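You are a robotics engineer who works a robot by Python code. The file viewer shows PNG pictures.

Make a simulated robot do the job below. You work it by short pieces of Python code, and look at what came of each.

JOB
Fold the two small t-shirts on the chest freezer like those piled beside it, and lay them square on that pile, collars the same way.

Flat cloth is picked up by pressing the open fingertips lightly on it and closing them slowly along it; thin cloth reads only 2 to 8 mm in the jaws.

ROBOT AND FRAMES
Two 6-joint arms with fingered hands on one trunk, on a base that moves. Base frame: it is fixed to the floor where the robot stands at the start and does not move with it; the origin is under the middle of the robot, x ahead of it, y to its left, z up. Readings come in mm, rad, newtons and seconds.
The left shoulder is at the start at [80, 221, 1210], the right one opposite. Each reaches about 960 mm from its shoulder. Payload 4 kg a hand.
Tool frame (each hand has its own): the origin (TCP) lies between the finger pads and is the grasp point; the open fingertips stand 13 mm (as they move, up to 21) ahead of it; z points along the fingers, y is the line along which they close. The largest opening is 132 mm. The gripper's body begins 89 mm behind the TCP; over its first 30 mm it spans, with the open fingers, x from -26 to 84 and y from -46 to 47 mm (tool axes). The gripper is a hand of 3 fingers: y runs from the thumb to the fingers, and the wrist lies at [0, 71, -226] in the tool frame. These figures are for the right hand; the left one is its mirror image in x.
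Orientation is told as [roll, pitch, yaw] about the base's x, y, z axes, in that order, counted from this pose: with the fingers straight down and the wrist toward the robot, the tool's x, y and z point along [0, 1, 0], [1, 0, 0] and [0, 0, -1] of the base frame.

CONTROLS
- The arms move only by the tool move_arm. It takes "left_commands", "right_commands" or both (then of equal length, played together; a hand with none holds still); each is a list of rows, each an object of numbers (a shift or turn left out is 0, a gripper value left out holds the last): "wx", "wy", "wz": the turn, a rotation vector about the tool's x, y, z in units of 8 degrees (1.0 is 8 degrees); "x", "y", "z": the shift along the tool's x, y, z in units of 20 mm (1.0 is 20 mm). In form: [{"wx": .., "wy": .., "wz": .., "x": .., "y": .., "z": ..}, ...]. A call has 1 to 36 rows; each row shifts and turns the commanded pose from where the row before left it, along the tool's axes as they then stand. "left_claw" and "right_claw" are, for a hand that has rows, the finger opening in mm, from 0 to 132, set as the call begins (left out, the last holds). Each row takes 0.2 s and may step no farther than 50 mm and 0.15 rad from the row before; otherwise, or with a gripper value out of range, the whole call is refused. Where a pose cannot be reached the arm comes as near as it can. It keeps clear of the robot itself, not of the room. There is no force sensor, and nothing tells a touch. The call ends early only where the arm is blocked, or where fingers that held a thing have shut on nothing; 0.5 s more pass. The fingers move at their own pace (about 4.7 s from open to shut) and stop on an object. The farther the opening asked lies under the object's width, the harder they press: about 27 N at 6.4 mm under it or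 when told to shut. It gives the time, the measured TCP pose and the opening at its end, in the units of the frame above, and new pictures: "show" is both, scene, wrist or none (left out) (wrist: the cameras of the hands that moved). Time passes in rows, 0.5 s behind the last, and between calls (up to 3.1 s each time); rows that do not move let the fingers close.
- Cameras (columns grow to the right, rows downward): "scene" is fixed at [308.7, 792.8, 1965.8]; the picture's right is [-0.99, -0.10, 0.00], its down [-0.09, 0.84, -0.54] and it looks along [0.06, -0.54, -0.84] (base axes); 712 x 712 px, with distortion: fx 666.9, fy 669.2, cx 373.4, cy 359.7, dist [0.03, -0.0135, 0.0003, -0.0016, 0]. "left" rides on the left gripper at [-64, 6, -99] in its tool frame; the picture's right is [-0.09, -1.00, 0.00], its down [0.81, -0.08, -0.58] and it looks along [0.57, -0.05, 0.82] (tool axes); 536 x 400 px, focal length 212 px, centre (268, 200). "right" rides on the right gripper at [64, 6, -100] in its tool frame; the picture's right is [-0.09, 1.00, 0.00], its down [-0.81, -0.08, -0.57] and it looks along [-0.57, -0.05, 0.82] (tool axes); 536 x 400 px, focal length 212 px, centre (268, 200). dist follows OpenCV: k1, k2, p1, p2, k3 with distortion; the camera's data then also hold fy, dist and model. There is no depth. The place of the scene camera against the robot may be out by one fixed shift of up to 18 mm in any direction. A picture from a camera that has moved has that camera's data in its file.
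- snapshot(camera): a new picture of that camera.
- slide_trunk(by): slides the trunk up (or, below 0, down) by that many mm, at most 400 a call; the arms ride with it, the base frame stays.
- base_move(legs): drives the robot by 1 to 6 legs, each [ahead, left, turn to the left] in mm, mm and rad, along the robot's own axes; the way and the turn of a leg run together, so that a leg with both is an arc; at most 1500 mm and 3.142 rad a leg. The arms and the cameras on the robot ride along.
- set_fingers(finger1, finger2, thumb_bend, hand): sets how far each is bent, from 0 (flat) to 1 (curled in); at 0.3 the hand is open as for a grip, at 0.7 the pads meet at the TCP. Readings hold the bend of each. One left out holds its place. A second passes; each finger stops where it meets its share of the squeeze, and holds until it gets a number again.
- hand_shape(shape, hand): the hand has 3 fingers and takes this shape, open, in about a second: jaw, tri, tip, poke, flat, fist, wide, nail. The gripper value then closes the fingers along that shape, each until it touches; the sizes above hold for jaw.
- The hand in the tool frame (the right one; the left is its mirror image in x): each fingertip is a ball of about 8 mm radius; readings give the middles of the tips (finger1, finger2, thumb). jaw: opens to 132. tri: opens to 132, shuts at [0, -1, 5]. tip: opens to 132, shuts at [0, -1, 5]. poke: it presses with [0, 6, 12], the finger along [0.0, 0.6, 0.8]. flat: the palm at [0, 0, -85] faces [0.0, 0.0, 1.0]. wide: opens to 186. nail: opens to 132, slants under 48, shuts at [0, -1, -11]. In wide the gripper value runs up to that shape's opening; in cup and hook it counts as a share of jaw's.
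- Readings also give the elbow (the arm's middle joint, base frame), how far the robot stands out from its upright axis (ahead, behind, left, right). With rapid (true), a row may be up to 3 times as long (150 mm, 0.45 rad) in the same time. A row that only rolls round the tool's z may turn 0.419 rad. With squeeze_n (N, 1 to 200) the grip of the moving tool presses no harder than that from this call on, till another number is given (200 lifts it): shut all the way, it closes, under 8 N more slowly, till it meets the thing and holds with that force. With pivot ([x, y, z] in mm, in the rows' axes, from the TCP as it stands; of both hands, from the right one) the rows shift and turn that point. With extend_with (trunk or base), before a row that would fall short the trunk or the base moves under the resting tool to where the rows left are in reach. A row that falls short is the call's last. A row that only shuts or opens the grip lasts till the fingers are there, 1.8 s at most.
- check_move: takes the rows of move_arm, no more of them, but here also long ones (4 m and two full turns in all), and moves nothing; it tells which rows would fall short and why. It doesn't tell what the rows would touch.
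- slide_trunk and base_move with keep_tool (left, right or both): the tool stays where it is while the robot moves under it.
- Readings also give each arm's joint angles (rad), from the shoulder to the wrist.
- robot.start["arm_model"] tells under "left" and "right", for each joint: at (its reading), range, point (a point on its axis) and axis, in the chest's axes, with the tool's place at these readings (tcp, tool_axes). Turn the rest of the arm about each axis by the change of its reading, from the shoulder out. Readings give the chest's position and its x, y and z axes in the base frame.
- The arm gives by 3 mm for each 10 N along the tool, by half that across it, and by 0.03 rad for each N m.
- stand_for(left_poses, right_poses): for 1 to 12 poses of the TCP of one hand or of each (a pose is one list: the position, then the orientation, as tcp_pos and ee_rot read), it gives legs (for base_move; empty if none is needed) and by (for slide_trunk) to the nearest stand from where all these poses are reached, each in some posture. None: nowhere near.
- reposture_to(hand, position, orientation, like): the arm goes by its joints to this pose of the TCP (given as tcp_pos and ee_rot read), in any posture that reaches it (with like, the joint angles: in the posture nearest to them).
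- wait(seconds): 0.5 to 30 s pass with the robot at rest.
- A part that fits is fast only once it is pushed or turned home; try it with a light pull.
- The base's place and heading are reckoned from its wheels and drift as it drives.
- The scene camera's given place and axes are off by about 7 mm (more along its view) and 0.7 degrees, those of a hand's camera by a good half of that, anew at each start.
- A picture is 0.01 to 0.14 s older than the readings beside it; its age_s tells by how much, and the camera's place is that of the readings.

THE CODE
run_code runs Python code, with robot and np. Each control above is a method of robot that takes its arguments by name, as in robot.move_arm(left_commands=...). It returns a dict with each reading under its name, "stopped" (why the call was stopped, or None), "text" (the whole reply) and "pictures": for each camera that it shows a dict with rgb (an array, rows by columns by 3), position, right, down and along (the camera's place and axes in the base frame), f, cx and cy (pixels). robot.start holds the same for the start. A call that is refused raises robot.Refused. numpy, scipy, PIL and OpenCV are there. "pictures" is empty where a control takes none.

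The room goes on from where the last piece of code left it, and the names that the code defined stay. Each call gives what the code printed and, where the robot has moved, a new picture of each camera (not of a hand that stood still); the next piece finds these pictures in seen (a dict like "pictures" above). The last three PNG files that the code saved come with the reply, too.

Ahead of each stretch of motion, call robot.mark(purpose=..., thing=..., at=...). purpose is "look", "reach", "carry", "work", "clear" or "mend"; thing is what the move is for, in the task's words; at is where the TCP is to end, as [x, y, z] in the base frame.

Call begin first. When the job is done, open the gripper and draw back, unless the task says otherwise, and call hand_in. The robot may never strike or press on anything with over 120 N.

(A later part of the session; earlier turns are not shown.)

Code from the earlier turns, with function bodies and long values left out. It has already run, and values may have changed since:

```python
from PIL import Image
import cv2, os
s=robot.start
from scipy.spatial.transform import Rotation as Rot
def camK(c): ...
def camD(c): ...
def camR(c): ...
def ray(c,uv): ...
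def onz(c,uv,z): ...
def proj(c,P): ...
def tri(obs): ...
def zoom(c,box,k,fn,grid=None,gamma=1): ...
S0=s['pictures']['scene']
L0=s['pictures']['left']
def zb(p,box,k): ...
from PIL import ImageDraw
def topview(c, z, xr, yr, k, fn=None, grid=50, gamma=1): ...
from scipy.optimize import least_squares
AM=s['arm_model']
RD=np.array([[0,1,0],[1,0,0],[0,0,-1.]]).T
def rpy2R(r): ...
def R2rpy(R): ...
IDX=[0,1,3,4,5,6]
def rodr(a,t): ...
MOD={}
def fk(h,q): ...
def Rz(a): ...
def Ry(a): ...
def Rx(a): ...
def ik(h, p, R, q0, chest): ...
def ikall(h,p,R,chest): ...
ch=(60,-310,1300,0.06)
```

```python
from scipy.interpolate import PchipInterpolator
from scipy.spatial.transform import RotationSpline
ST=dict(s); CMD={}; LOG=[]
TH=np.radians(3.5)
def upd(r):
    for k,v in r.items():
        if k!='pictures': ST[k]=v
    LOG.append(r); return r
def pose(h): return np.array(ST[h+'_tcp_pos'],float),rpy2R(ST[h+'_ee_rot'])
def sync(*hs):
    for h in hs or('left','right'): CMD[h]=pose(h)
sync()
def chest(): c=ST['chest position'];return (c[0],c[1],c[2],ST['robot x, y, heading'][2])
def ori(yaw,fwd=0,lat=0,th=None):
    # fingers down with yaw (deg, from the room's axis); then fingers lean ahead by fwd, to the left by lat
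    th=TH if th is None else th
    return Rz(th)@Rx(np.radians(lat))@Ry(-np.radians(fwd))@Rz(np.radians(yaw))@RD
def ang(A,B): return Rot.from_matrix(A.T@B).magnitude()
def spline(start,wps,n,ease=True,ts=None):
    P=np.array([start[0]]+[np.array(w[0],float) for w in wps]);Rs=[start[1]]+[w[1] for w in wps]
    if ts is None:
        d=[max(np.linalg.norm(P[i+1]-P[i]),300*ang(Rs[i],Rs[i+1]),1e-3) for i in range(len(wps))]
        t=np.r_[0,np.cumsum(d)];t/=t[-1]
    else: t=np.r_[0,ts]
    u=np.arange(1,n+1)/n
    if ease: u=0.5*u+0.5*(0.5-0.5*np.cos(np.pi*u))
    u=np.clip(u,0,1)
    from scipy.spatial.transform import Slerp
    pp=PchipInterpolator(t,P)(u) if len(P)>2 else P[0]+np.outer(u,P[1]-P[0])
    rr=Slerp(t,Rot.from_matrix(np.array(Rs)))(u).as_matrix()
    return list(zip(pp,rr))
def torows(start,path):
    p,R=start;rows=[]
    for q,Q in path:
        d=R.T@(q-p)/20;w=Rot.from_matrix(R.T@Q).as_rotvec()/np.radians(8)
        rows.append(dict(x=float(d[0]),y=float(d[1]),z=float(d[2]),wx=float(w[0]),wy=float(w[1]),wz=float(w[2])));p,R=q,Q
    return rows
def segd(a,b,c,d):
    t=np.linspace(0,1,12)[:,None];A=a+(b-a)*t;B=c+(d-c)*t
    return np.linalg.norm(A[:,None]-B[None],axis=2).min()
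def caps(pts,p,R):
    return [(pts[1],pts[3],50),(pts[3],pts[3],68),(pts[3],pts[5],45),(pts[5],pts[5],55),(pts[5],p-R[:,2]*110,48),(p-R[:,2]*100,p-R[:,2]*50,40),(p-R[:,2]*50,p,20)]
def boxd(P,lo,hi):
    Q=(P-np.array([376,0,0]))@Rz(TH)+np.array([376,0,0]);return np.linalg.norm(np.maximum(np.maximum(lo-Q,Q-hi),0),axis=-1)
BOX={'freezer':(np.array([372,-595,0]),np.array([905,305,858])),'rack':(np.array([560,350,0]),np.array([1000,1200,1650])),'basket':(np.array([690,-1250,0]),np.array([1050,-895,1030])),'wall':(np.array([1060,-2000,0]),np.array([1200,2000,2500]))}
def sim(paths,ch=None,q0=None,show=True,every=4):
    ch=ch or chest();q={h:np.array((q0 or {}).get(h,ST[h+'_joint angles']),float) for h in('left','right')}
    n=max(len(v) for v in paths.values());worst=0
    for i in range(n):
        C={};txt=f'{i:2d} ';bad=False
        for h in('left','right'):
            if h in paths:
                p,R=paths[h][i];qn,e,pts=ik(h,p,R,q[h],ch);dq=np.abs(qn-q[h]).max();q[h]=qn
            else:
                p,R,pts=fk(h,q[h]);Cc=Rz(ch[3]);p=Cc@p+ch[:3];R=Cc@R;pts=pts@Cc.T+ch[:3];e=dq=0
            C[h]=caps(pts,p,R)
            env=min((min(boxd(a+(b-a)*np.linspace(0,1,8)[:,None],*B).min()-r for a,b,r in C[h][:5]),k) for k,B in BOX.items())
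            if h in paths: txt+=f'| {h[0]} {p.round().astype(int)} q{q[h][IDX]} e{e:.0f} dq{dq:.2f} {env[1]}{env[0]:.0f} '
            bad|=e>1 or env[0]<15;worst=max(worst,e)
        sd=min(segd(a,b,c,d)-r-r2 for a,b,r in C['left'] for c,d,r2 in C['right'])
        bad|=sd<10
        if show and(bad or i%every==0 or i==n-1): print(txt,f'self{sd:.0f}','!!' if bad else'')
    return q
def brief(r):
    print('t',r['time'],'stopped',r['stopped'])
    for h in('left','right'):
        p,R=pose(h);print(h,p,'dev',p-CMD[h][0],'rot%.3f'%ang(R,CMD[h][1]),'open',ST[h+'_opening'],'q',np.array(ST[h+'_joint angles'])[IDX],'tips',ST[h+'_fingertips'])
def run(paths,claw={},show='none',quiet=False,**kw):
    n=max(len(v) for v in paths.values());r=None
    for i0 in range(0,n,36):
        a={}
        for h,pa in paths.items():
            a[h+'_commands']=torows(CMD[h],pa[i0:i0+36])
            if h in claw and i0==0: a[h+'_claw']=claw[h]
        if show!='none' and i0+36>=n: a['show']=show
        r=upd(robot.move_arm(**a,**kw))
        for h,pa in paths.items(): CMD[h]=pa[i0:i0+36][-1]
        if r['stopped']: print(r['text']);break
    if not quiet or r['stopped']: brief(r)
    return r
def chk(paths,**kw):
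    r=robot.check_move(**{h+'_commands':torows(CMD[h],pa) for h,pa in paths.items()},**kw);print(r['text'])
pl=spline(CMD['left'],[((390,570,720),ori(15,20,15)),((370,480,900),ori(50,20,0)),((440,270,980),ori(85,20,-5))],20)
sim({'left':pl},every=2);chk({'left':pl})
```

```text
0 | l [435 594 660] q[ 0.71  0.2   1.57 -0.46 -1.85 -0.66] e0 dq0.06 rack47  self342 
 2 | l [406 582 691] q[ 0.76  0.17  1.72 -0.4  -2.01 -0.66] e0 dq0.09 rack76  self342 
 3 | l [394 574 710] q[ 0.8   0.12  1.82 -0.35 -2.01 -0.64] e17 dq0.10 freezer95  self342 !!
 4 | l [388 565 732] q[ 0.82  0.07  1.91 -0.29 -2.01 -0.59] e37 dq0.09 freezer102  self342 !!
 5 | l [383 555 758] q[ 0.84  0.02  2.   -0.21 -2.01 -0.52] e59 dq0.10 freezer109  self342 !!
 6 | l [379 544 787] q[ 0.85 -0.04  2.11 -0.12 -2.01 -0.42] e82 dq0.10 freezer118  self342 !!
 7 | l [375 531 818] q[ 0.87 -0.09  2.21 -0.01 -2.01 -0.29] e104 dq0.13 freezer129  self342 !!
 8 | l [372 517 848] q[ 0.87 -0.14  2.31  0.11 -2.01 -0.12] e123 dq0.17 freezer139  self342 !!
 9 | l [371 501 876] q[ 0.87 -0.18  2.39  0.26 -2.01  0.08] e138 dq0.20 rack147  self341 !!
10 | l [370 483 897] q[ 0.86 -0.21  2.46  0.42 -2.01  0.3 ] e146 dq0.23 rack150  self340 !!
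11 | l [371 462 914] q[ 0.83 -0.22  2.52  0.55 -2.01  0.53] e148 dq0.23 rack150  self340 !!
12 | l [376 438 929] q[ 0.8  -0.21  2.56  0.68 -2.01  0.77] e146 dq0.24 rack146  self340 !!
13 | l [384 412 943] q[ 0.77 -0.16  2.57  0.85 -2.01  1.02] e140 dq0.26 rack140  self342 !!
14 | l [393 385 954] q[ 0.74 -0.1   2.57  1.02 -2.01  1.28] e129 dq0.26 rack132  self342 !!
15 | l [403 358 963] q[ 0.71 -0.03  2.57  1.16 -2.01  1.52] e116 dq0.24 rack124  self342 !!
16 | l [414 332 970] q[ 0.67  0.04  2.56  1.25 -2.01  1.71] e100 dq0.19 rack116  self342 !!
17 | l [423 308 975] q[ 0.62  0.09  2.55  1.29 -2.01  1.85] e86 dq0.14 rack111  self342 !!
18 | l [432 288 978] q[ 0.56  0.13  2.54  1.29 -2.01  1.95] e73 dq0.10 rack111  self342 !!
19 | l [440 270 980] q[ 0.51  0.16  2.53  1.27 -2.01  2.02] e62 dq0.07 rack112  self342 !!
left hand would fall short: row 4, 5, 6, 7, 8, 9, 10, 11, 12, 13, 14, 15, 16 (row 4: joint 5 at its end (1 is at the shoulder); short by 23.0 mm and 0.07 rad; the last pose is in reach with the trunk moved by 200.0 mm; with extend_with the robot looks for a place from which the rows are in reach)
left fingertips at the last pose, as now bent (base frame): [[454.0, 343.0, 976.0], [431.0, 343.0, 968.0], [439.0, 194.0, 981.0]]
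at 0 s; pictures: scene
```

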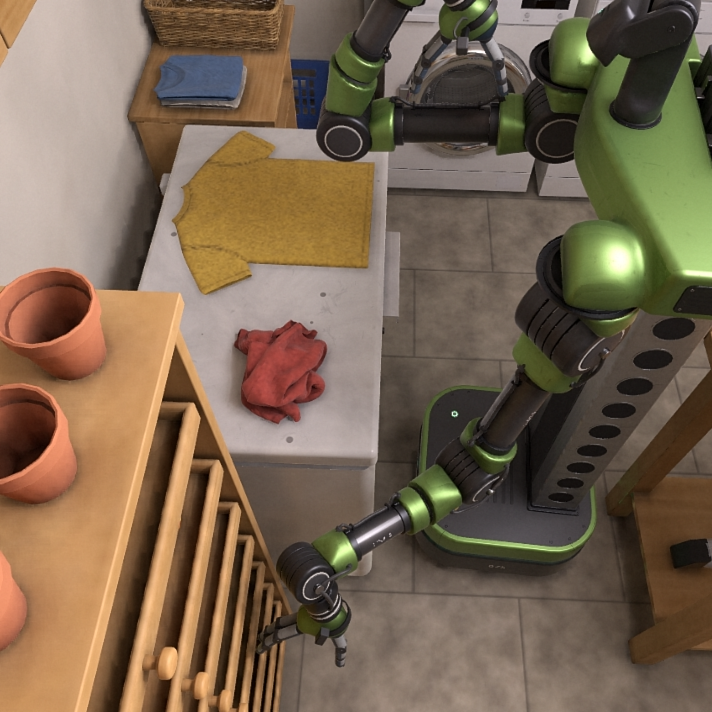

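```python
def SP(u,v,z,O=(433,-319),th=np.radians(3.0)): return np.array([O[0]+v*np.cos(th)-u*np.sin(th),O[1]+v*np.sin(th)+u*np.cos(th),z])
def foldpath(F,u0,u1,v,z0,z1,hgt,Rf,n):
    out=[]
    for i in range(1,n+1):
        t=i/n;t=0.6*t+0.4*(0.5-0.5*np.cos(np.pi*t));a=np.pi*t
        c=0.5*(0.5-0.5*np.cos(a))+0.5*t
        out.append((F(u0+(u1-u0)*c,v,z0+(z1-z0)*t+hgt*np.sin(a)),Rf(t)))
    return out
for ch in[(50,-319,1380,TH)]:
  for yawfar in(-90,90):
    print(ch,yawfar)
    pn=foldpath(SP,-150,-28,20,866,885,45,lambda t:ori(90,0,-45*t),10)
    pf=foldpath(SP,-240,62,325,866,885,115,lambda t:ori(yawfar,10,-45*t),10)
    q0={'left':ik('left',*pn[0],[-.8,.3,0,1.8,.5,-1.5,2.4],ch)[0],'right':ik('right',*pf[0],[0,.7,0,1,-.7*np.sign(yawfar),-1.7,-1.6*np.sign(yawfar)],ch)[0]}
    sim({'left':pn,'right':pf},ch,q0,every=3)
```

```text
(50, -319, 1380, np.float64(0.061086523819801536)) -90
 0 | l [ 461 -463  877] q[-0.76  0.2   1.71  0.53 -1.37  2.37] e0 dq0.00 freezer81 | r [ 769 -529  892] q[ 0.15  0.63  1.1   0.66 -1.66  1.44] e0 dq0.00 freezer95  self47 
 3 | l [ 459 -426  915] q[-0.59  0.06  1.92  0.79 -1.36  2.25] e0 dq0.11 freezer114 | r [ 765 -437  980] q[-0.1   0.67  1.31  0.4  -1.78  1.71] e0 dq0.11 freezer177  self31 
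 6 | l [ 456 -372  913] q[-0.34 -0.09  1.94  1.19 -1.34  1.95] e0 dq0.13 freezer99 | r [ 758 -304  964] q[-0.41  0.83  0.95  0.06 -1.61  1.88] e0 dq0.19 freezer149  self62 
 8 | l [ 455 -351  893] q[-0.22 -0.13  1.84  1.4  -1.37  1.75] e0 dq0.09 freezer69 | r [ 755 -252  909] q[-0.52  1.1   0.21 -0.09 -1.19  2.  ] e6 dq0.46 freezer83  self136 !!
 9 | l [ 454 -346  885] q[-0.19 -0.14  1.79  1.47 -1.39  1.67] e0 dq0.07 freezer57 | r [ 754 -240  885] q[-0.55  1.07  0.21 -0.13 -1.14  2.02] e21 dq0.05 freezer56  self129 !!
(50, -319, 1380, np.float64(0.061086523819801536)) 90
 0 | l [ 461 -463  877] q[-0.76  0.2   1.71  0.53 -1.37  2.37] e0 dq0.00 freezer81 | r [ 769 -529  892] q[-0.09  0.61  1.11 -0.77 -1.61 -1.5 ] e0 dq0.00 freezer95  self-3 !!
 1 | l [ 460 -454  890] q[-0.72  0.16  1.78  0.6  -1.37  2.34] e0 dq0.07 freezer94 | r [ 768 -509  924] q[-0.15  0.63  1.15 -0.85 -1.69 -1.52] e0 dq0.08 freezer125  self-2 !!
 2 | l [ 459 -442  904] q[-0.66  0.11  1.85  0.69 -1.36  2.31] e0 dq0.09 freezer106 | r [ 767 -478  955] q[-0.22  0.67  1.15 -0.94 -1.76 -1.52] e0 dq0.10 freezer155  self-1 !!
 3 | l [ 459 -426  915] q[-0.59  0.06  1.92  0.79 -1.36  2.25] e0 dq0.11 freezer114 | r [ 765 -437  980] q[-0.32  0.73  1.08 -1.04 -1.83 -1.5 ] e0 dq0.10 freezer177  self4 !!
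 6 | l [ 456 -372  913] q[-0.34 -0.09  1.94  1.19 -1.34  1.95] e0 dq0.13 freezer99 | r [ 758 -304  964] q[-0.56  1.1   0.21 -1.16 -1.82 -1.01] e18 dq0.34 freezer149  self69 !!
 7 | l [ 455 -359  903] q[-0.27 -0.12  1.9   1.3  -1.36  1.84] e0 dq0.12 freezer84 | r [ 756 -273  937] q[-0.61  1.06  0.21 -1.18 -1.8  -0.96] e43 dq0.05 freezer116  self63 !!
 8 | l [ 455 -351  893] q[-0.22 -0.13  1.84  1.4  -1.37  1.75] e0 dq0.09 freezer69 | r [ 755 -252  909] q[-0.65  1.02  0.21 -1.2  -1.77 -0.92] e65 dq0.04 freezer83  self58 !!
 9 | l [ 454 -346  885] q[-0.19 -0.14  1.79  1.47 -1.39  1.67] e0 dq0.07 freezer57 | r [ 754 -240  885] q[-0.67  0.99  0.21 -1.22 -1.74 -0.89] e81 dq0.03 freezer56  self54 !!
at 0 s; pictures: none, as the robot has not moved
```

```python
def jpath(h,goal,n,ch=None,qg=None,q0=None,start=None,via=None):
    ch=ch or chest();start=start or CMD[h];q0=np.array(ST[h+'_joint angles'] if q0 is None else q0,float)
    q0=ik(h,*start,q0,ch)[0]
    q1,e,_=ik(h,np.array(goal[0],float),goal[1],q0 if qg is None else qg,ch);assert e<1,(e,q1)
    C=Rz(ch[3]);out=[]
    for i in range(1,n+1):
        t=i/n;t=0.5*t+0.5*(0.5-0.5*np.cos(np.pi*t))
        q=q0+(q1-q0)*t
        if via is not None: q=q+np.array(via)*np.sin(np.pi*t)
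        p,R,_=fk(h,q);out.append((C@p+ch[:3],C@R))
    out[-1]=(np.array(goal[0],float),goal[1]);return out
def steps(start,pa):
    P=[start]+pa;return max(np.linalg.norm(P[i+1][0]-P[i][0]) for i in range(len(pa))),max(ang(P[i+1][1],P[i][1]) for i in range(len(pa)))
g1=((415,520,800),ori(30,48,15))
pl=spline(CMD['left'],[((420,575,700),ori(5,30,18)),g1],8)
q=sim({'left':pl},every=2);print(steps(CMD['left'],pl))
ch2=(3,1,1360,0)
st=(np.array(g1[0])+[0,0,150],g1[1])
g2=((540,150,1040),ori(90,25,0))
pl2=spline(st,[((440,380,1020),ori(55,48,5)),g2],16)
sim({'left':pl2},ch2,q,every=2);print(steps(st,pl2))
print(ikall('right',(630,-240,1020),ori(-90,20,0,0),ch2))
```

```text
0 | l [436 591 666] q[ 0.72  0.17  1.62 -0.44 -1.82 -0.69] e0 dq0.10 rack59  self342 
 2 | l [419 569 712] q[ 0.79  0.09  1.87 -0.27 -1.9  -0.7 ] e0 dq0.11 freezer95  self342 
 4 | l [416 545 759] q[ 0.85  0.04  2.04 -0.04 -2.01 -0.58] e3 dq0.12 freezer116  self342 !!
 5 | l [415 534 778] q[ 0.88  0.01  2.1   0.07 -2.01 -0.5 ] e8 dq0.11 freezer125  self342 !!
 6 | l [415 526 792] q[ 0.91 -0.01  2.14  0.16 -2.01 -0.44] e11 dq0.09 freezer132  self342 !!
 7 | l [415 520 800] q[ 0.92 -0.03  2.17  0.23 -2.01 -0.39] e11 dq0.06 freezer136  self342 !!
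(np.float64(27.647594077346152), 0.12194822941312408)
 0 | l [416 508 958] q[ 0.91 -0.05  2.21  0.27 -2.01 -0.32] e17 dq0.07 rack147  self342 !!
 1 | l [417 493 968] q[ 0.89 -0.08  2.25  0.32 -2.01 -0.23] e24 dq0.09 rack146  self342 !!
 2 | l [420 475 980] q[ 0.87 -0.11  2.29  0.38 -2.01 -0.12] e31 dq0.11 rack145  self342 !!
 3 | l [424 454 993] q[ 0.83 -0.14  2.34  0.45 -2.01  0.02] e36 dq0.14 rack142  self342 !!
 4 | l [ 428  430 1004] q[ 0.79 -0.16  2.38  0.54 -2.01  0.18] e38 dq0.16 rack139  self342 !!
 5 | l [ 434  404 1014] q[ 0.74 -0.17  2.42  0.63 -2.01  0.35] e37 dq0.17 rack135  self341 !!
 6 | l [ 441  376 1021] q[ 0.68 -0.17  2.45  0.71 -2.01  0.54] e32 dq0.19 rack129  self342 !!
 7 | l [ 449  346 1025] q[ 0.58 -0.15  2.47  0.73 -2.01  0.75] e29 dq0.22 rack119  self342 !!
 8 | l [ 460  316 1029] q[ 0.47 -0.12  2.48  0.75 -2.01  0.97] e25 dq0.22 rack112  self342 !!
 9 | l [ 472  287 1033] q[ 0.37 -0.06  2.47  0.76 -2.01  1.18] e19 dq0.21 rack111  self342 !!
10 | l [ 484  258 1035] q[ 0.28  0.    2.44  0.77 -2.01  1.38] e13 dq0.19 rack115  self342 !!
11 | l [ 497  230 1037] q[ 0.19  0.07  2.4   0.77 -2.01  1.54] e6 dq0.17 rack121  self342 !!
12 | l [ 510  206 1039] q[ 0.12  0.13  2.36  0.76 -2.    1.68] e0 dq0.14 rack114  self335 
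14 | l [ 532  165 1040] q[ 0.02  0.19  2.28  0.72 -1.91  1.86] e0 dq0.08 rack117  self300 
15 | l [ 540  150 1040] q[-0.02  0.21  2.25  0.7  -1.88  1.92] e0 dq0.06 rack121  self288 
(np.float64(32.199984752595434), 0.10650465549096062)
[(array([ 0.19,  0.45,  0.  ,  1.83, -2.32,  1.94, -1.44]), array([[  79.7 , -220.8 , 1463.8 ],
       [  80.  , -220.71, 1360.2 ],
       [ 127.92, -229.68, 1258.81],
       [ 273.33, -257.24, 1038.77],
       [ 379.27, -277.43, 1081.02],
       [ 552.91, -310.72, 1232.04],
       [ 571.24, -265.78, 1181.64]])), (array([ 0.19,  0.45,  0.  ,  1.83,  0.82, -1.94,  1.7 ]), array([[  79.7 , -220.8 , 1463.8 ],
       [  80.  , -220.71, 1360.2 ],
       [ 127.91, -229.68, 1258.81],
       [ 273.29, -257.24, 1038.75],
       [ 379.23, -277.43, 1081.  ],
       [ 552.91, -310.8 , 1231.96],
       [ 571.24, -265.78, 1181.64]]))]
at 0 s; pictures: none, as the robot has not moved
```

```python
def fkw(h,q,ch=None):
    ch=ch or chest();p,R,_=fk(h,np.array(q,float));C=Rz(ch[3]);return C@p+ch[:3],C@R
qa=[0.86,0.0,0,2.05,-0.1,-1.85,-0.4]
g1=fkw('left',qa);print(g1[0],R2rpy(g1[1]))
pl=jpath('left',g1,7,qg=qa)
q=sim({'left':pl},every=2);print(steps(CMD['left'],pl))
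st=(g1[0]+[0,0,150],g1[1])
g2=((545,130,1040),ori(90,28,0))
pl2=jpath('left',g2,20,ch2,qg=[0,.2,0,2.2,.7,-1.8,1.9],q0=q['left'],start=st,via=[0.1,0,0,0.1,0,0,0])
sim({'left':pl2},ch2,q,every=2);print(steps(st,pl2))
for p,R in pl+pl2: print((p+R[:,1]*75).round(),(p-R[:,1]*75).round(),end=' ; ')
```

```text
[407.37 580.85 761.48] [ 0.24 -0.84  0.33]
 0 | l [444 598 658] q[ 0.71  0.2   1.56 -0.45 -1.79 -0.64] e0 dq0.04 rack47  self342 
 2 | l [434 596 689] q[ 0.76  0.13  1.73 -0.33 -1.81 -0.55] e0 dq0.09 rack85  self342 
 4 | l [419 589 731] q[ 0.82  0.05  1.92 -0.19 -1.84 -0.46] e0 dq0.09 freezer102  self342 
 6 | l [407 581 761] q[ 0.86  0.    2.05 -0.1  -1.85 -0.4 ] e0 dq0.05 freezer116  self342 
(np.float64(22.598707001150572), 0.10941381940368756)
 0 | l [417 579 922] q[ 0.84  0.01  2.07 -0.08 -1.85 -0.33] e0 dq0.07 rack131  self342 
 2 | l [440 573 949] q[ 0.79  0.02  2.1  -0.02 -1.85 -0.16] e0 dq0.09 rack111  self342 
 4 | l [466 559 981] q[ 0.73  0.04  2.15  0.05 -1.84  0.06] e0 dq0.12 rack87  self342 
 6 | l [ 494  532 1012] q[ 0.65  0.06  2.2   0.13 -1.84  0.32] e0 dq0.13 rack61  self342 
 8 | l [ 523  490 1035] q[ 0.55  0.08  2.24  0.23 -1.83  0.6 ] e0 dq0.15 rack36  self342 
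10 | l [ 548  431 1048] q[ 0.43  0.11  2.27  0.32 -1.83  0.9 ] e0 dq0.15 rack14  self342 !!
11 | l [ 558  395 1050] q[ 0.36  0.12  2.27  0.37 -1.83  1.04] e0 dq0.15 rack8  self342 !!
12 | l [ 566  358 1050] q[ 0.3   0.13  2.28  0.42 -1.82  1.18] e0 dq0.14 rack19  self342 
14 | l [ 572  280 1047] q[ 0.17  0.15  2.28  0.5  -1.82  1.44] e0 dq0.13 rack71  self342 
16 | l [ 565  208 1043] q[ 0.05  0.17  2.27  0.57 -1.82  1.67] e0 dq0.10 rack107  self330 
18 | l [ 552  151 1041] q[-0.04  0.18  2.26  0.63 -1.81  1.84] e0 dq0.08 rack131  self287 
19 | l [ 545  130 1040] q[-0.08  0.19  2.26  0.65 -1.81  1.9 ] e0 dq0.06 rack141  self271 
(np.float64(39.26405991481643), 0.10919104147892428)
[513. 596. 686.] [375. 600. 629.] ; [507. 599. 705.] [373. 596. 637.] ; [497. 601. 728.] [370. 590. 649.] ; [486. 602. 755.] [367. 583. 664.] ; [473. 601. 780.] [364. 576. 681.] ; [463. 599. 802.] [362. 570. 695.] ; [455. 597. 817.] [360. 565. 706.] ; [461. 597. 980.] [372. 562. 864.] ; [468. 597. 994.] [387. 557. 875.] ; [ 476.  596. 1011.] [403. 551. 887.] ; [ 483.  592. 1028.] [422. 542. 901.] ; [ 491.  587. 1045.] [441. 530. 916.] ; [ 499.  580. 1062.] [462. 515. 932.] ; [ 506.  569. 1076.] [483. 495. 947.] ; [ 514.  555. 1087.] [503. 471. 963.] ; [ 523.  536. 1094.] [522. 443. 976.] ; [ 532.  514. 1097.] [540. 410. 989.] ; [ 541.  487. 1096.] [555. 374. 999.] ; [ 550.  457. 1092.] [ 567.  334. 1008.] ; [ 556.  423. 1086.] [ 576.  292. 1015.] ; [ 561.  387. 1078.] [ 580.  250. 1020.] ; [ 563.  351. 1069.] [ 581.  209. 1025.] ; [ 562.  315. 1061.] [ 578.  170. 1029.] ; [ 559.  282. 1054.] [ 572.  134. 1032.] ; [ 553.  252. 1048.] [ 565.  103. 1035.] ; [ 547.  226. 1043.] [ 557.   77. 1038.] ; [ 540.  205. 1040.] [ 550.   55. 1040.] ;
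at 0 s; pictures: none, as the robot has not moved
```

```python
qa=[0.86,0.02,0,2.35,0.05,-1.9,-0.15]
g1=fkw('left',qa);print(g1[0],R2rpy(g1[1]))
pl=jpath('left',g1,10,qg=qa)
q=sim({'left':pl},every=2);print(steps(CMD['left'],pl))
for p,R in pl: print((p+R[:,1]*75).round(),(p-R[:,1]*75).round(),end=' ; ')
chk({'left':pl})
```

```text
[419.72 575.02 903.19] [ 0.08 -1.17  0.61]
 0 | l [449 600 663] q[ 0.7   0.21  1.56 -0.45 -1.8  -0.63] e0 dq0.04 rack43  self342 
 2 | l [453 604 707] q[ 0.73  0.17  1.72 -0.35 -1.82 -0.53] e0 dq0.09 rack68  self342 
 4 | l [450 604 769] q[ 0.78  0.12  1.93 -0.22 -1.84 -0.41] e0 dq0.11 rack92  self342 
 6 | l [439 594 835] q[ 0.82  0.07  2.14 -0.09 -1.87 -0.28] e0 dq0.10 rack112  self342 
 8 | l [425 581 887] q[ 0.85  0.03  2.3   0.02 -1.89 -0.18] e0 dq0.07 rack131  self342 
 9 | l [420 575 903] q[ 0.86  0.02  2.35  0.05 -1.9  -0.15] e0 dq0.05 rack138  self342 
(np.float64(34.15504104024895), 0.1252038989504923)
[518. 598. 692.] [380. 602. 633.] ; [518. 603. 716.] [385. 601. 648.] ; [516. 608. 747.] [390. 600. 666.] ; [510. 612. 784.] [394. 597. 690.] ; [502. 614. 823.] [398. 593. 716.] ; [490. 613. 862.] [400. 587. 745.] ; [477. 609. 898.] [400. 580. 773.] ; [464. 603. 929.] [399. 572. 798.] ; [453. 597. 954.] [397. 564. 819.] ; [444. 592. 972.] [396. 558. 834.] ; every row is in reach
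left fingertips at the last pose, as now bent (base frame): [[453.0, 585.0, 970.0], [438.0, 603.0, 971.0], [398.0, 560.0, 833.0]]
at 0 s; pictures: scene
```

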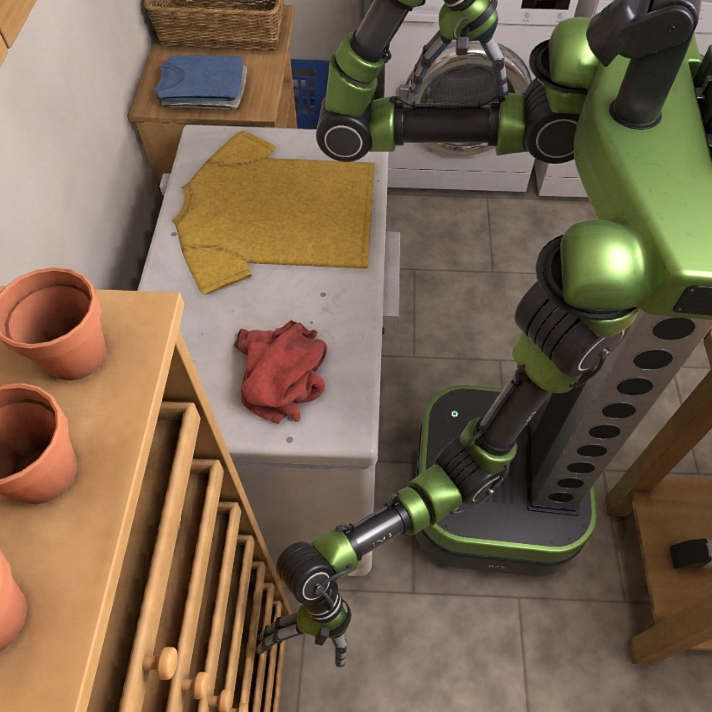

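```python
pl=jpath('left',g1,10,qg=qa,via=[0,-0.06,0,0.03,0,0,0])
robot.mark(purpose='reach',thing='yellow t-shirt',at=[450,-470,865])
r=run({'left':pl},{'left':70})
r=upd(robot.slide_trunk(by=150));sync();print(r['text'])
r=upd(robot.base_move(legs=[[45,-320,0.06]]));sync();print(r['text'])
```

```text
t 3.1 stopped None
left [419.3 574.4 904. ] dev [-0.42 -0.62  0.81] rot0.003 open 69.6 q [ 0.86  0.02  2.36  0.06 -1.9  -0.15] tips [[-11.3, 42.8, 5.0], [11.9, 43.5, 5.4], [0.6, -44.0, 3.7]]
right [ 263.3 -216.6 1258.9] dev [ 0.4 -0.4 -0.3] rot0.000 open 131.7 q [-0.02  1.35  2.27 -0.01  1.97  0.01] tips [[11.9, 74.7, 4.7], [-11.4, 74.1, 4.1], [0.0, -75.7, 4.1]]
time: 5.7
left_tcp_pos: [418.8, 574.1, 1053.7]
left_ee_rot: [0.084, -1.173, 0.609]
left_opening: 69.6
left_shape: jaw
left_bend: [0.49, 0.49, 0.49]
left_fingertips: [[-11.3, 42.8, 5.0], [11.9, 43.5, 5.4], [0.6, -44.0, 3.7]]
left_joint angles: [0.864, 0.017, 0.0, 2.363, 0.056, -1.904, -0.154]
left_elbow: [109.0, 254.0, 986.0]
right_tcp_pos: [263.0, -216.6, 1408.2]
right_ee_rot: [-0.004, -0.002, 0.002]
right_opening: 131.7
right_shape: jaw
right_bend: [0.3, 0.3, 0.3]
right_fingertips: [[11.9, 74.7, 4.7], [-11.4, 74.1, 4.1], [0.0, -75.7, 4.1]]
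right_joint angles: [-0.017, 1.347, 0.0, 2.274, -0.009, 1.967, 0.01]
right_elbow: [454.0, -214.0, 1314.0]
trunk travel left (down, up): [-613.0, 227.0]
robot x, y, heading: [-3.2, -1.1, -0.001]
stands out: [530.0, 290.0, 610.0, 290.0]
chest position: [3.1, 0.7, 1359.8]
chest axes: [[1.0, 0.0, -0.0023], [0.0, 1.0, -0.0005], [0.0023, 0.0005, 1.0]]
time: 8.3
left_tcp_pos: [437.7, 291.0, 1054.2]
left_ee_rot: [0.087, -1.175, 0.667]
left_opening: 69.6
left_shape: jaw
left_bend: [0.49, 0.49, 0.49]
left_fingertips: [[-11.3, 42.8, 5.0], [11.9, 43.5, 5.4], [0.6, -44.0, 3.7]]
left_joint angles: [0.864, 0.017, 0.0, 2.361, 0.056, -1.902, -0.154]
left_elbow: [146.0, -45.0, 986.0]
right_tcp_pos: [328.5, -508.0, 1408.8]
right_ee_rot: [-0.003, -0.002, 0.059]
right_opening: 131.7
right_shape: jaw
right_bend: [0.3, 0.3, 0.3]
right_fingertips: [[11.9, 74.7, 4.7], [-11.4, 74.1, 4.1], [0.0, -75.7, 4.1]]
right_joint angles: [-0.017, 1.349, 0.0, 2.272, -0.009, 1.967, 0.012]
right_elbow: [518.0, -493.0, 1315.0]
trunk travel left (down, up): [-612.0, 228.0]
robot x, y, heading: [53.5, -307.1, 0.055]
stands out: [530.0, 290.0, 610.0, 290.0]
chest position: [55.9, -306.5, 1359.8]
chest axes: [[0.9983, 0.0585, -0.0024], [-0.0585, 0.9983, 0.0005], [0.0024, -0.0003, 1.0]]
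at 8 s; pictures: scene, right, left
```

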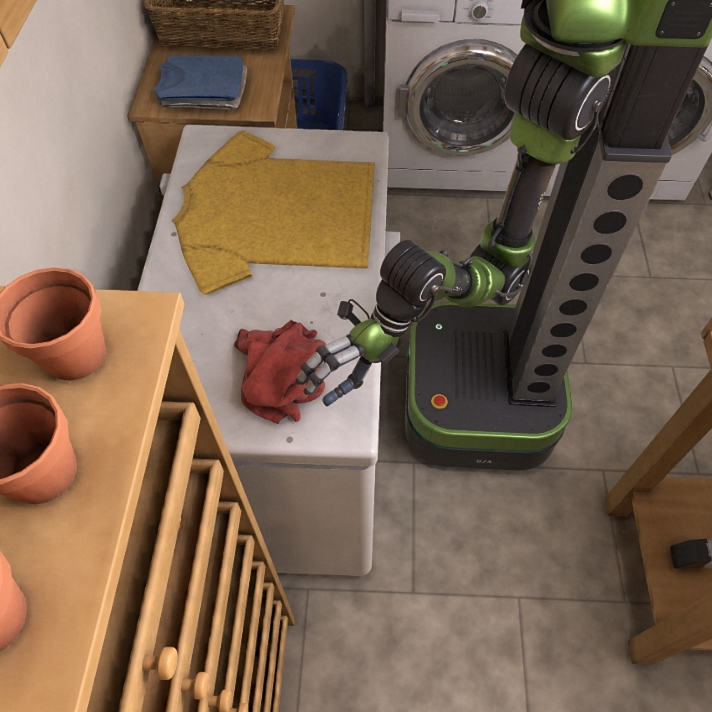

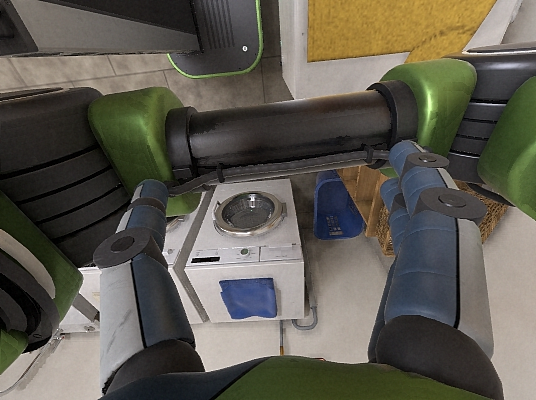

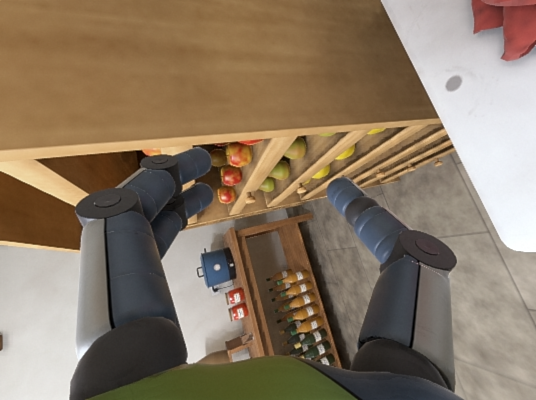

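```python
S1=seen['scene'];L1=seen['left'];R1=seen['right']
gp=(770,-535,990);gR=ori(-90,12)
sol=ikall('right',gp,gR,chest());print([o[0] for o in sol])
like=[o[0] for o in sol if o[0][5]<0][0]
robot.mark(purpose='reach',thing='yellow t-shirt, right sleeve',at=[775,-545,865])
try:
    r=upd(robot.reposture_to(hand='right',position=list(map(float,gp)),orientation=R2rpy(gR).tolist(),like=like.tolist()));sync();print(r['text'])
except robot.Refused as e: print('refused',e)
```

```text
[array([ 0.2 ,  0.68,  0.  ,  1.35, -2.37,  1.89, -1.55]), array([ 0.2 ,  0.68,  0.  ,  1.35,  0.77, -1.89,  1.59])]
time: 15.3
left_tcp_pos: [437.3, 291.8, 1054.0]
left_ee_rot: [0.085, -1.175, 0.668]
left_opening: 69.6
left_shape: jaw
left_bend: [0.49, 0.49, 0.49]
left_fingertips: [[-11.3, 42.8, 5.0], [11.9, 43.5, 5.4], [0.6, -44.0, 3.7]]
left_joint angles: [0.866, 0.017, 0.0, 2.363, 0.058, -1.902, -0.154]
left_elbow: [146.0, -45.0, 986.0]
right_tcp_pos: [770.5, -534.5, 989.7]
right_ee_rot: [0.209, 0.002, -1.506]
right_opening: 131.7
right_shape: jaw
right_bend: [0.3, 0.3, 0.3]
right_fingertips: [[11.9, 74.7, 4.7], [-11.4, 74.1, 4.1], [0.0, -75.7, 4.1]]
right_joint angles: [0.208, 0.677, 0.0, 1.363, 0.777, -1.895, 1.595]
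right_elbow: [407.0, -561.0, 1091.0]
trunk travel left (down, up): [-612.0, 228.0]
robot x, y, heading: [53.5, -307.0, 0.055]
stands out: [760.0, 290.0, 610.0, 400.0]
chest position: [56.0, -305.6, 1359.8]
chest axes: [[0.9983, 0.0587, -0.0025], [-0.0587, 0.9983, -0.0002], [0.0024, 0.0003, 1.0]]
at 15 s; pictures: scene, right
```

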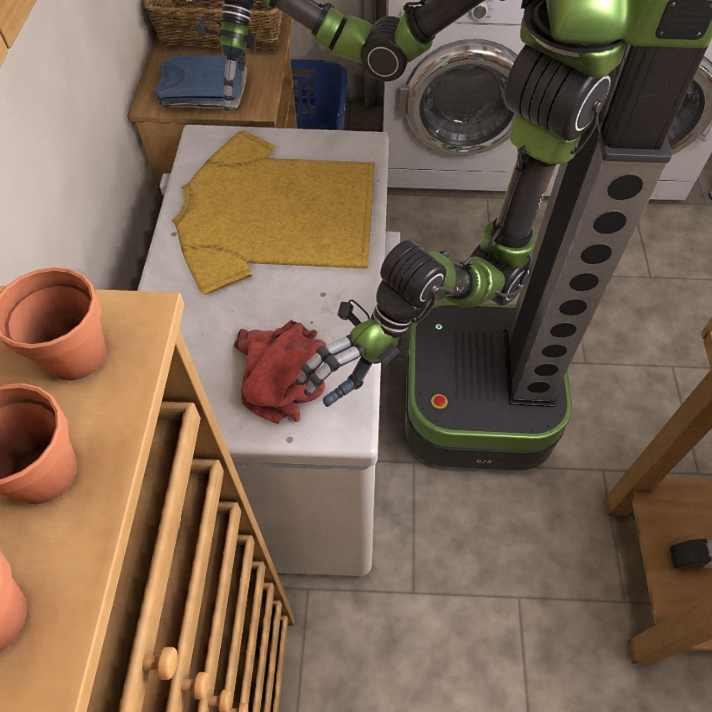

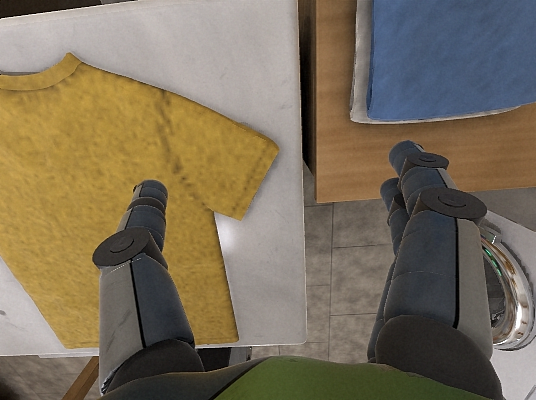

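```python
R2=seen['right'];S2=seen['scene']
g=((510,90,1010),ori(85,32,0))
pl=jpath('left',g,16,qg=[.4,.2,0,2.1,.7,-1.8,1.7],via=[0.05,-0.06,0,0.05,0,0,0])
q=sim({'left':pl},every=2);print(steps(CMD['left'],pl))
for p,R in pl: print((p+R[:,1]*50).round(),(p-R[:,1]*50).round(),end=' ; ')
```

```text
Traceback (most recent call last):
  File "code14", line 4, in <module>
    pl=jpath('left',g,16,qg=[.4,.2,0,2.1,.7,-1.8,1.7],via=[0.05,-0.06,0,0.05,0,0,0])
  File "code9", line 5, in jpath
    q1,e,_=ik(h,np.array(goal[0],float),goal[1],q0 if qg is None else qg,ch);assert e<1,(e,q1)
                                                                                    ^^^
AssertionError: (26.12052638241477, array([ 0.65,  0.04,  0.  ,  2.25,  1.  , -2.01,  1.27]))
at 15 s; pictures: none, as the robot has not moved
```

```python
def handcam(h,p,R):
    if h=='right': o=[64,6,-100];ri=[-.09,1,0];do=[-.81,-.08,-.57];al=[-.57,-.05,.82]
    else: o=[-64,6,-99];ri=[-.09,-1,0];do=[.81,-.08,-.58];al=[.57,-.05,.82]
    return dict(position=np.array(p)+R@o,right=R@ri,down=R@do,along=R@al,f=211.8,cx=268,cy=200)
red=np.array([[660,60,860],[560,235,860],[475,150,860],[540,5,860],[560,120,890]])
for p in[(520,60,1000),(540,20,1000),(560,80,1010),(500,0,1000)]:
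  for yaw,f,l in[(85,40,0),(70,35,15),(100,30,15),(60,45,10),(90,25,25)]:
    R=ori(yaw,f,l);q,e,_=ik('left',p,R,[.4,.2,0,2.1,.7,-1.8,1.7],chest())
    if e<1: print(p,yaw,f,l,q[IDX],proj(handcam('left',p,R),red).round().astype(int).tolist())
```

```text
(520, 60, 1000) 85 40 0 [ 0.62  0.    2.26  1.02 -1.98  1.19] [[275, 95], [128, 163], [190, 237], [314, 192], [215, 163]]
(520, 60, 1000) 100 30 15 [ 0.45  0.02  2.33  0.72 -1.94  1.45] [[318, 75], [161, 120], [204, 203], [332, 188], [239, 139]]
(540, 20, 1000) 85 40 0 [ 0.48 -0.01  2.28  0.96 -1.9   1.26] [[242, 108], [94, 176], [155, 252], [280, 206], [177, 179]]
(540, 20, 1000) 100 30 15 [ 0.31  0.02  2.33  0.65 -1.88  1.53] [[280, 84], [130, 127], [172, 208], [295, 194], [200, 147]]
(560, 80, 1010) 85 40 0 [ 0.59  0.13  2.15  1.01 -1.97  1.21] [[288, 130], [145, 197], [207, 270], [327, 225], [232, 201]]
(560, 80, 1010) 100 30 15 [ 0.45  0.14  2.22  0.72 -1.94  1.45] [[323, 116], [172, 156], [213, 236], [337, 224], [248, 180]]
(500, 0, 1000) 85 40 0 [ 0.49 -0.13  2.4   0.97 -1.91  1.26] [[229, 77], [82, 144], [142, 217], [266, 172], [162, 142]]
(500, 0, 1000) 100 30 15 [ 0.29 -0.09  2.45  0.64 -1.88  1.54] [[273, 46], [123, 94], [166, 174], [288, 157], [193, 107]]
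at 15 s; pictures: none, as the robot has not moved
```

```python
g=((490,45,1000),ori(98,33,14))
pl=jpath('left',g,16,qg=[.4,0,0,2.3,.7,-1.9,1.5],via=[0.0,-0.05,0,0.04,0,0,0])
q=sim({'left':pl},every=3);print(steps(CMD['left'],pl))
print(min(boxd(np.array([p+R[:,1]*55,p-R[:,1]*55,handcam('left',p,R)['position']]),*BOX['rack']).min() for p,R in pl))
robot.mark(purpose='reach',thing='yellow t-shirt, right hem corner',at=[455,-465,865])
r=run({'left':pl},{'left':40},show='wrist')
L2=r['pictures']['left']
zoom(L2,(100,0,400,240),4,'a.png',20)
```

```text
0 | l [ 441  284 1053] q[ 0.85  0.01  2.36  0.08 -1.9  -0.1 ] e0 dq0.05 rack177  self342 
 3 | l [ 456  248 1046] q[ 0.79 -0.03  2.39  0.19 -1.9   0.15] e0 dq0.10 freezer185  self342 
 6 | l [ 471  197 1034] q[ 0.71 -0.08  2.43  0.35 -1.91  0.49] e0 dq0.12 freezer181  self342 
 9 | l [ 483  138 1019] q[ 0.62 -0.1   2.44  0.52 -1.92  0.85] e0 dq0.12 freezer180  self342 
12 | l [ 490   84 1006] q[ 0.54 -0.1   2.44  0.67 -1.93  1.17] e0 dq0.10 freezer181  self342 
15 | l [ 490   45 1000] q[ 0.49 -0.09  2.43  0.76 -1.93  1.38] e0 dq0.06 freezer184  self342 
(np.float64(20.730443686133057), 0.10414800984231273)
102.57668764017373
t 19.0 stopped None
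left [490.   45.1 999.9] dev [ 0.   0.1 -0.1] rot0.004 open 38.9 q [ 0.48 -0.09  2.44  0.76 -1.93  1.38] tips [[-11.3, 27.4, 5.2], [11.9, 26.9, 4.9], [0.0, -28.2, 4.4]]
right [ 770.4 -534.8  989.5] dev [-0.1 -0.3 -0.2] rot0.001 open 131.7 q [ 0.21  0.68  1.36  0.78 -1.9   1.59] tips [[11.9, 74.7, 4.7], [-11.4, 74.1, 4.1], [0.0, -75.7, 4.1]]
at 19 s; pictures: scene, left, a.png
```

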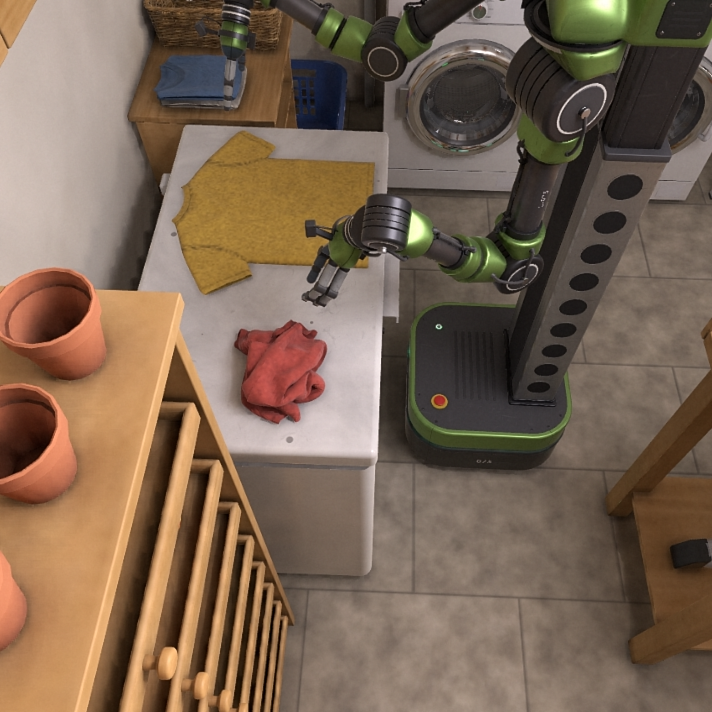

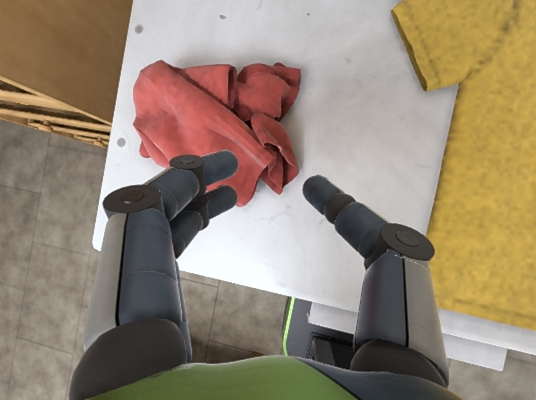

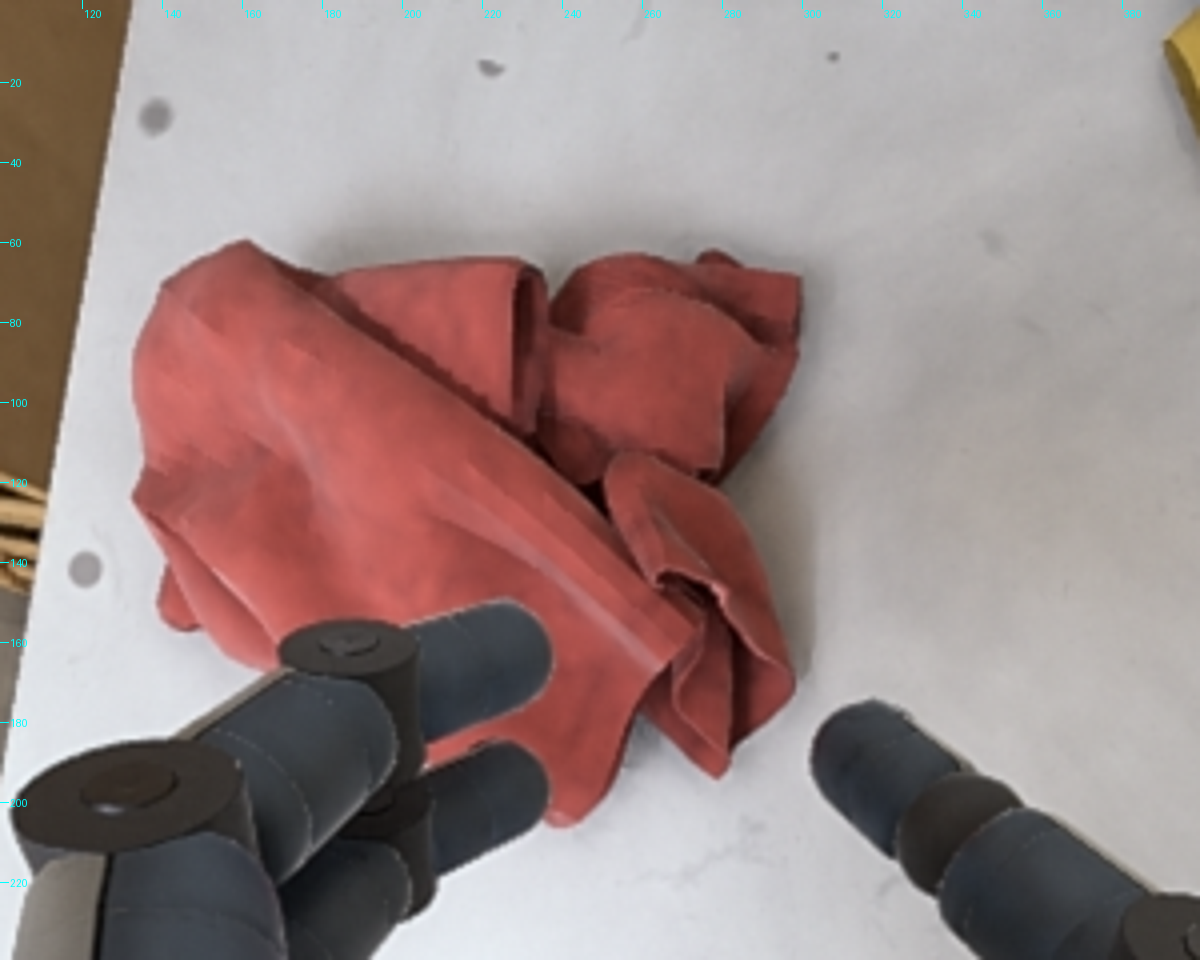

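```python
gl=((457,-455,920),ori(90,0,0));gr=((770,-530,925),ori(-90,0,0))
pl=spline(CMD['left'],[((485,-200,975),ori(95,15,0)),gl],20)
pr=spline(CMD['right'],[gr],20)
q=sim({'left':pl,'right':pr},every=3);print(steps(CMD['left'],pl))
```

```text
0 | l [490  31 999] q[ 0.44 -0.09  2.44  0.75 -1.93  1.42] e0 dq0.04 freezer184 | r [ 770 -534  988] q[ 0.2   0.68  1.34  0.77 -1.89  1.59] e0 dq0.03 freezer168  self342 
 3 | l [489 -30 995] q[ 0.26 -0.1   2.46  0.71 -1.91  1.61] e0 dq0.07 freezer185 | r [ 770 -534  980] q[ 0.2   0.69  1.3   0.76 -1.89  1.59] e0 dq0.01 freezer170  self342 
 6 | l [ 488 -113  986] q[ 0.   -0.08  2.44  0.65 -1.86  1.87] e0 dq0.09 freezer182 | r [ 770 -533  970] q[ 0.19  0.7   1.25  0.75 -1.88  1.58] e0 dq0.02 freezer172  self322 
 9 | l [ 485 -208  974] q[-0.25 -0.03  2.35  0.61 -1.78  2.12] e0 dq0.08 freezer174 | r [ 770 -532  957] q[ 0.19  0.72  1.19  0.74 -1.87  1.58] e0 dq0.02 freezer161  self237 
12 | l [ 478 -302  957] q[-0.5   0.06  2.21  0.52 -1.71  2.3 ] e0 dq0.07 freezer160 | r [ 770 -531  945] q[ 0.18  0.74  1.12  0.73 -1.86  1.57] e0 dq0.02 freezer149  self147 
15 | l [ 468 -383  939] q[-0.67  0.16  2.03  0.48 -1.64  2.42] e0 dq0.06 freezer143 | r [ 770 -531  935] q[ 0.18  0.76  1.05  0.72 -1.85  1.57] e0 dq0.02 freezer139  self75 
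18 | l [ 459 -441  924] q[-0.77  0.24  1.87  0.47 -1.57  2.48] e0 dq0.05 freezer128 | r [ 770 -530  927] q[ 0.18  0.78  1.    0.72 -1.84  1.56] e0 dq0.02 freezer131  self31 
19 | l [ 457 -455  920] q[-0.79  0.26  1.83  0.47 -1.55  2.49] e0 dq0.04 freezer124 | r [ 770 -530  925] q[ 0.18  0.78  0.99  0.71 -1.84  1.56] e0 dq0.01 freezer129  self22 
(np.float64(32.42766412219201), 0.05053282557623776)
at 19 s; pictures: none, as the robot has not moved
```

```python
chk({'left':pl,'right':pr})
r=run({'left':pl,'right':pr},{'right':40},show='both')
L3=r['pictures']['left'];R3=r['pictures']['right'];S3=r['pictures']['scene']
```

```text
every row is in reach
left fingertips at the last pose, as now bent (base frame): [[467.0, -427.0, 915.0], [443.0, -429.0, 915.0], [459.0, -484.0, 916.0]]
right fingertips at the last pose, as now bent (base frame): [[786.0, -604.0, 921.0], [762.0, -605.0, 921.0], [765.0, -456.0, 921.0]]
t 24.3 stopped None
left [ 456.9 -455.5  920.6] dev [-0.1 -0.5  0.6] rot0.005 open 38.9 q [-0.8   0.26  1.84  0.47 -1.56  2.5 ] tips [[-11.3, 27.4, 5.2], [11.9, 26.9, 4.9], [0.0, -28.2, 4.4]]
right [ 769.9 -530.9  925.1] dev [-0.1 -0.9  0.1] rot0.003 open 40.0 q [ 0.18  0.77  1.02  0.72 -1.85  1.57] tips [[11.5, 27.0, 4.4], [-12.5, 27.0, 4.6], [0.0, -28.4, 4.3]]
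at 24 s; pictures: scene, right, left
```

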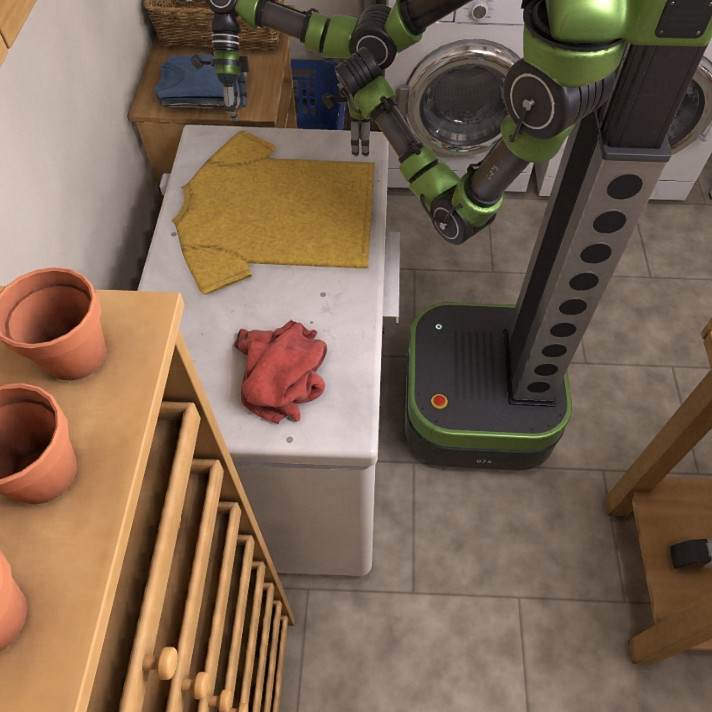

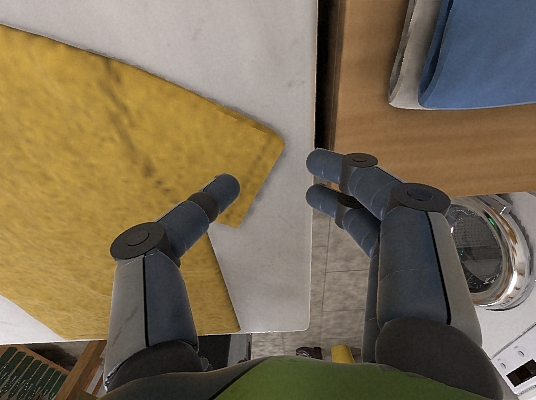

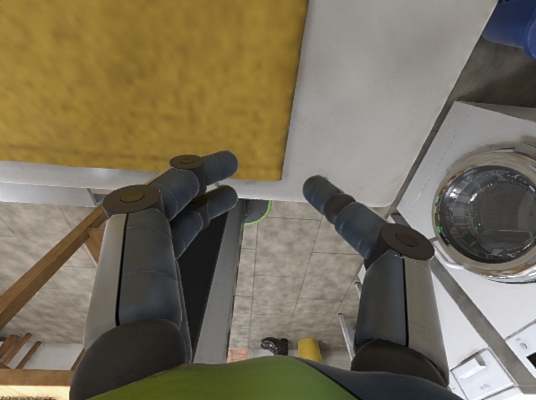

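```python
def patches(items,fn,r=14,k=10,cols=5):
    W=2*r*k;rows=(len(items)+cols-1)//cols
    out=Image.new('RGB',(cols*(W+4),rows*(W+4)))
    for i,(n,c,uv) in enumerate(items):
        M=np.array([[1/k,0,uv[0]-r+.5/k],[0,1/k,uv[1]-r+.5/k]])
        a=cv2.warpAffine(c['rgb'],M,(W,W),flags=cv2.INTER_CUBIC|cv2.WARP_INVERSE_MAP)
        im=Image.fromarray(a);d=ImageDraw.Draw(im)
        d.line([(W/2-8,W/2),(W/2+8,W/2)],fill=(0,255,255));d.line([(W/2,W/2-8),(W/2,W/2+8)],fill=(0,255,255));d.text((2,2),f'{n} {uv[0]:.1f},{uv[1]:.1f}',fill=(0,255,0))
        out.paste(im,((i%cols)*(W+4),(i//cols)*(W+4)))
    out.save(fn)
CAMS=dict(S=S3,R2=R2,R3=R3,L2=L2,L3=L3,L1=L1)
OBS=[('hemR','S',(374.2,162.4)),('hemR','R2',(238,341)),('hemR','R3',(241,332)),('hemR','L3',(281,180)),
('cuffRb','S',(275,146.5)),('cuffRb','R2',(243,220)),('cuffRb','R3',(238,227)),
('cuffRt','S',(243,130.5)),('cuffRt','R2',(279,148)),('cuffRt','R3',(285,143)),
('colR','S',(181,186.5)),('colR','R2',(70,52)),
('hemL','S',(367.6,267.6)),('hemL','R2',(66,347)),('hemL','R3',(66,339)),
('cuffLt','S',(205,294)),('cuffLt','L2',(390,10)),('cuffLb','S',(251.5,275)),('cuffLb','L2',(425,92)),
('armL','S',(247,262)),('armL','L2',(459,82)),('dot1','S',(289.3,439.3)),('dot1','L2',(120.8,141.8)),('dot1','L1',(453.5,83)),('armR','S',(268,157.6)),('armR','R2',(213,211))]
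patches([(n+' '+c,CAMS[c],uv) for n,c,uv in OBS],'a.png',r=10,k=11,cols=6)
```

```text
at 24 s; pictures: a.png
```

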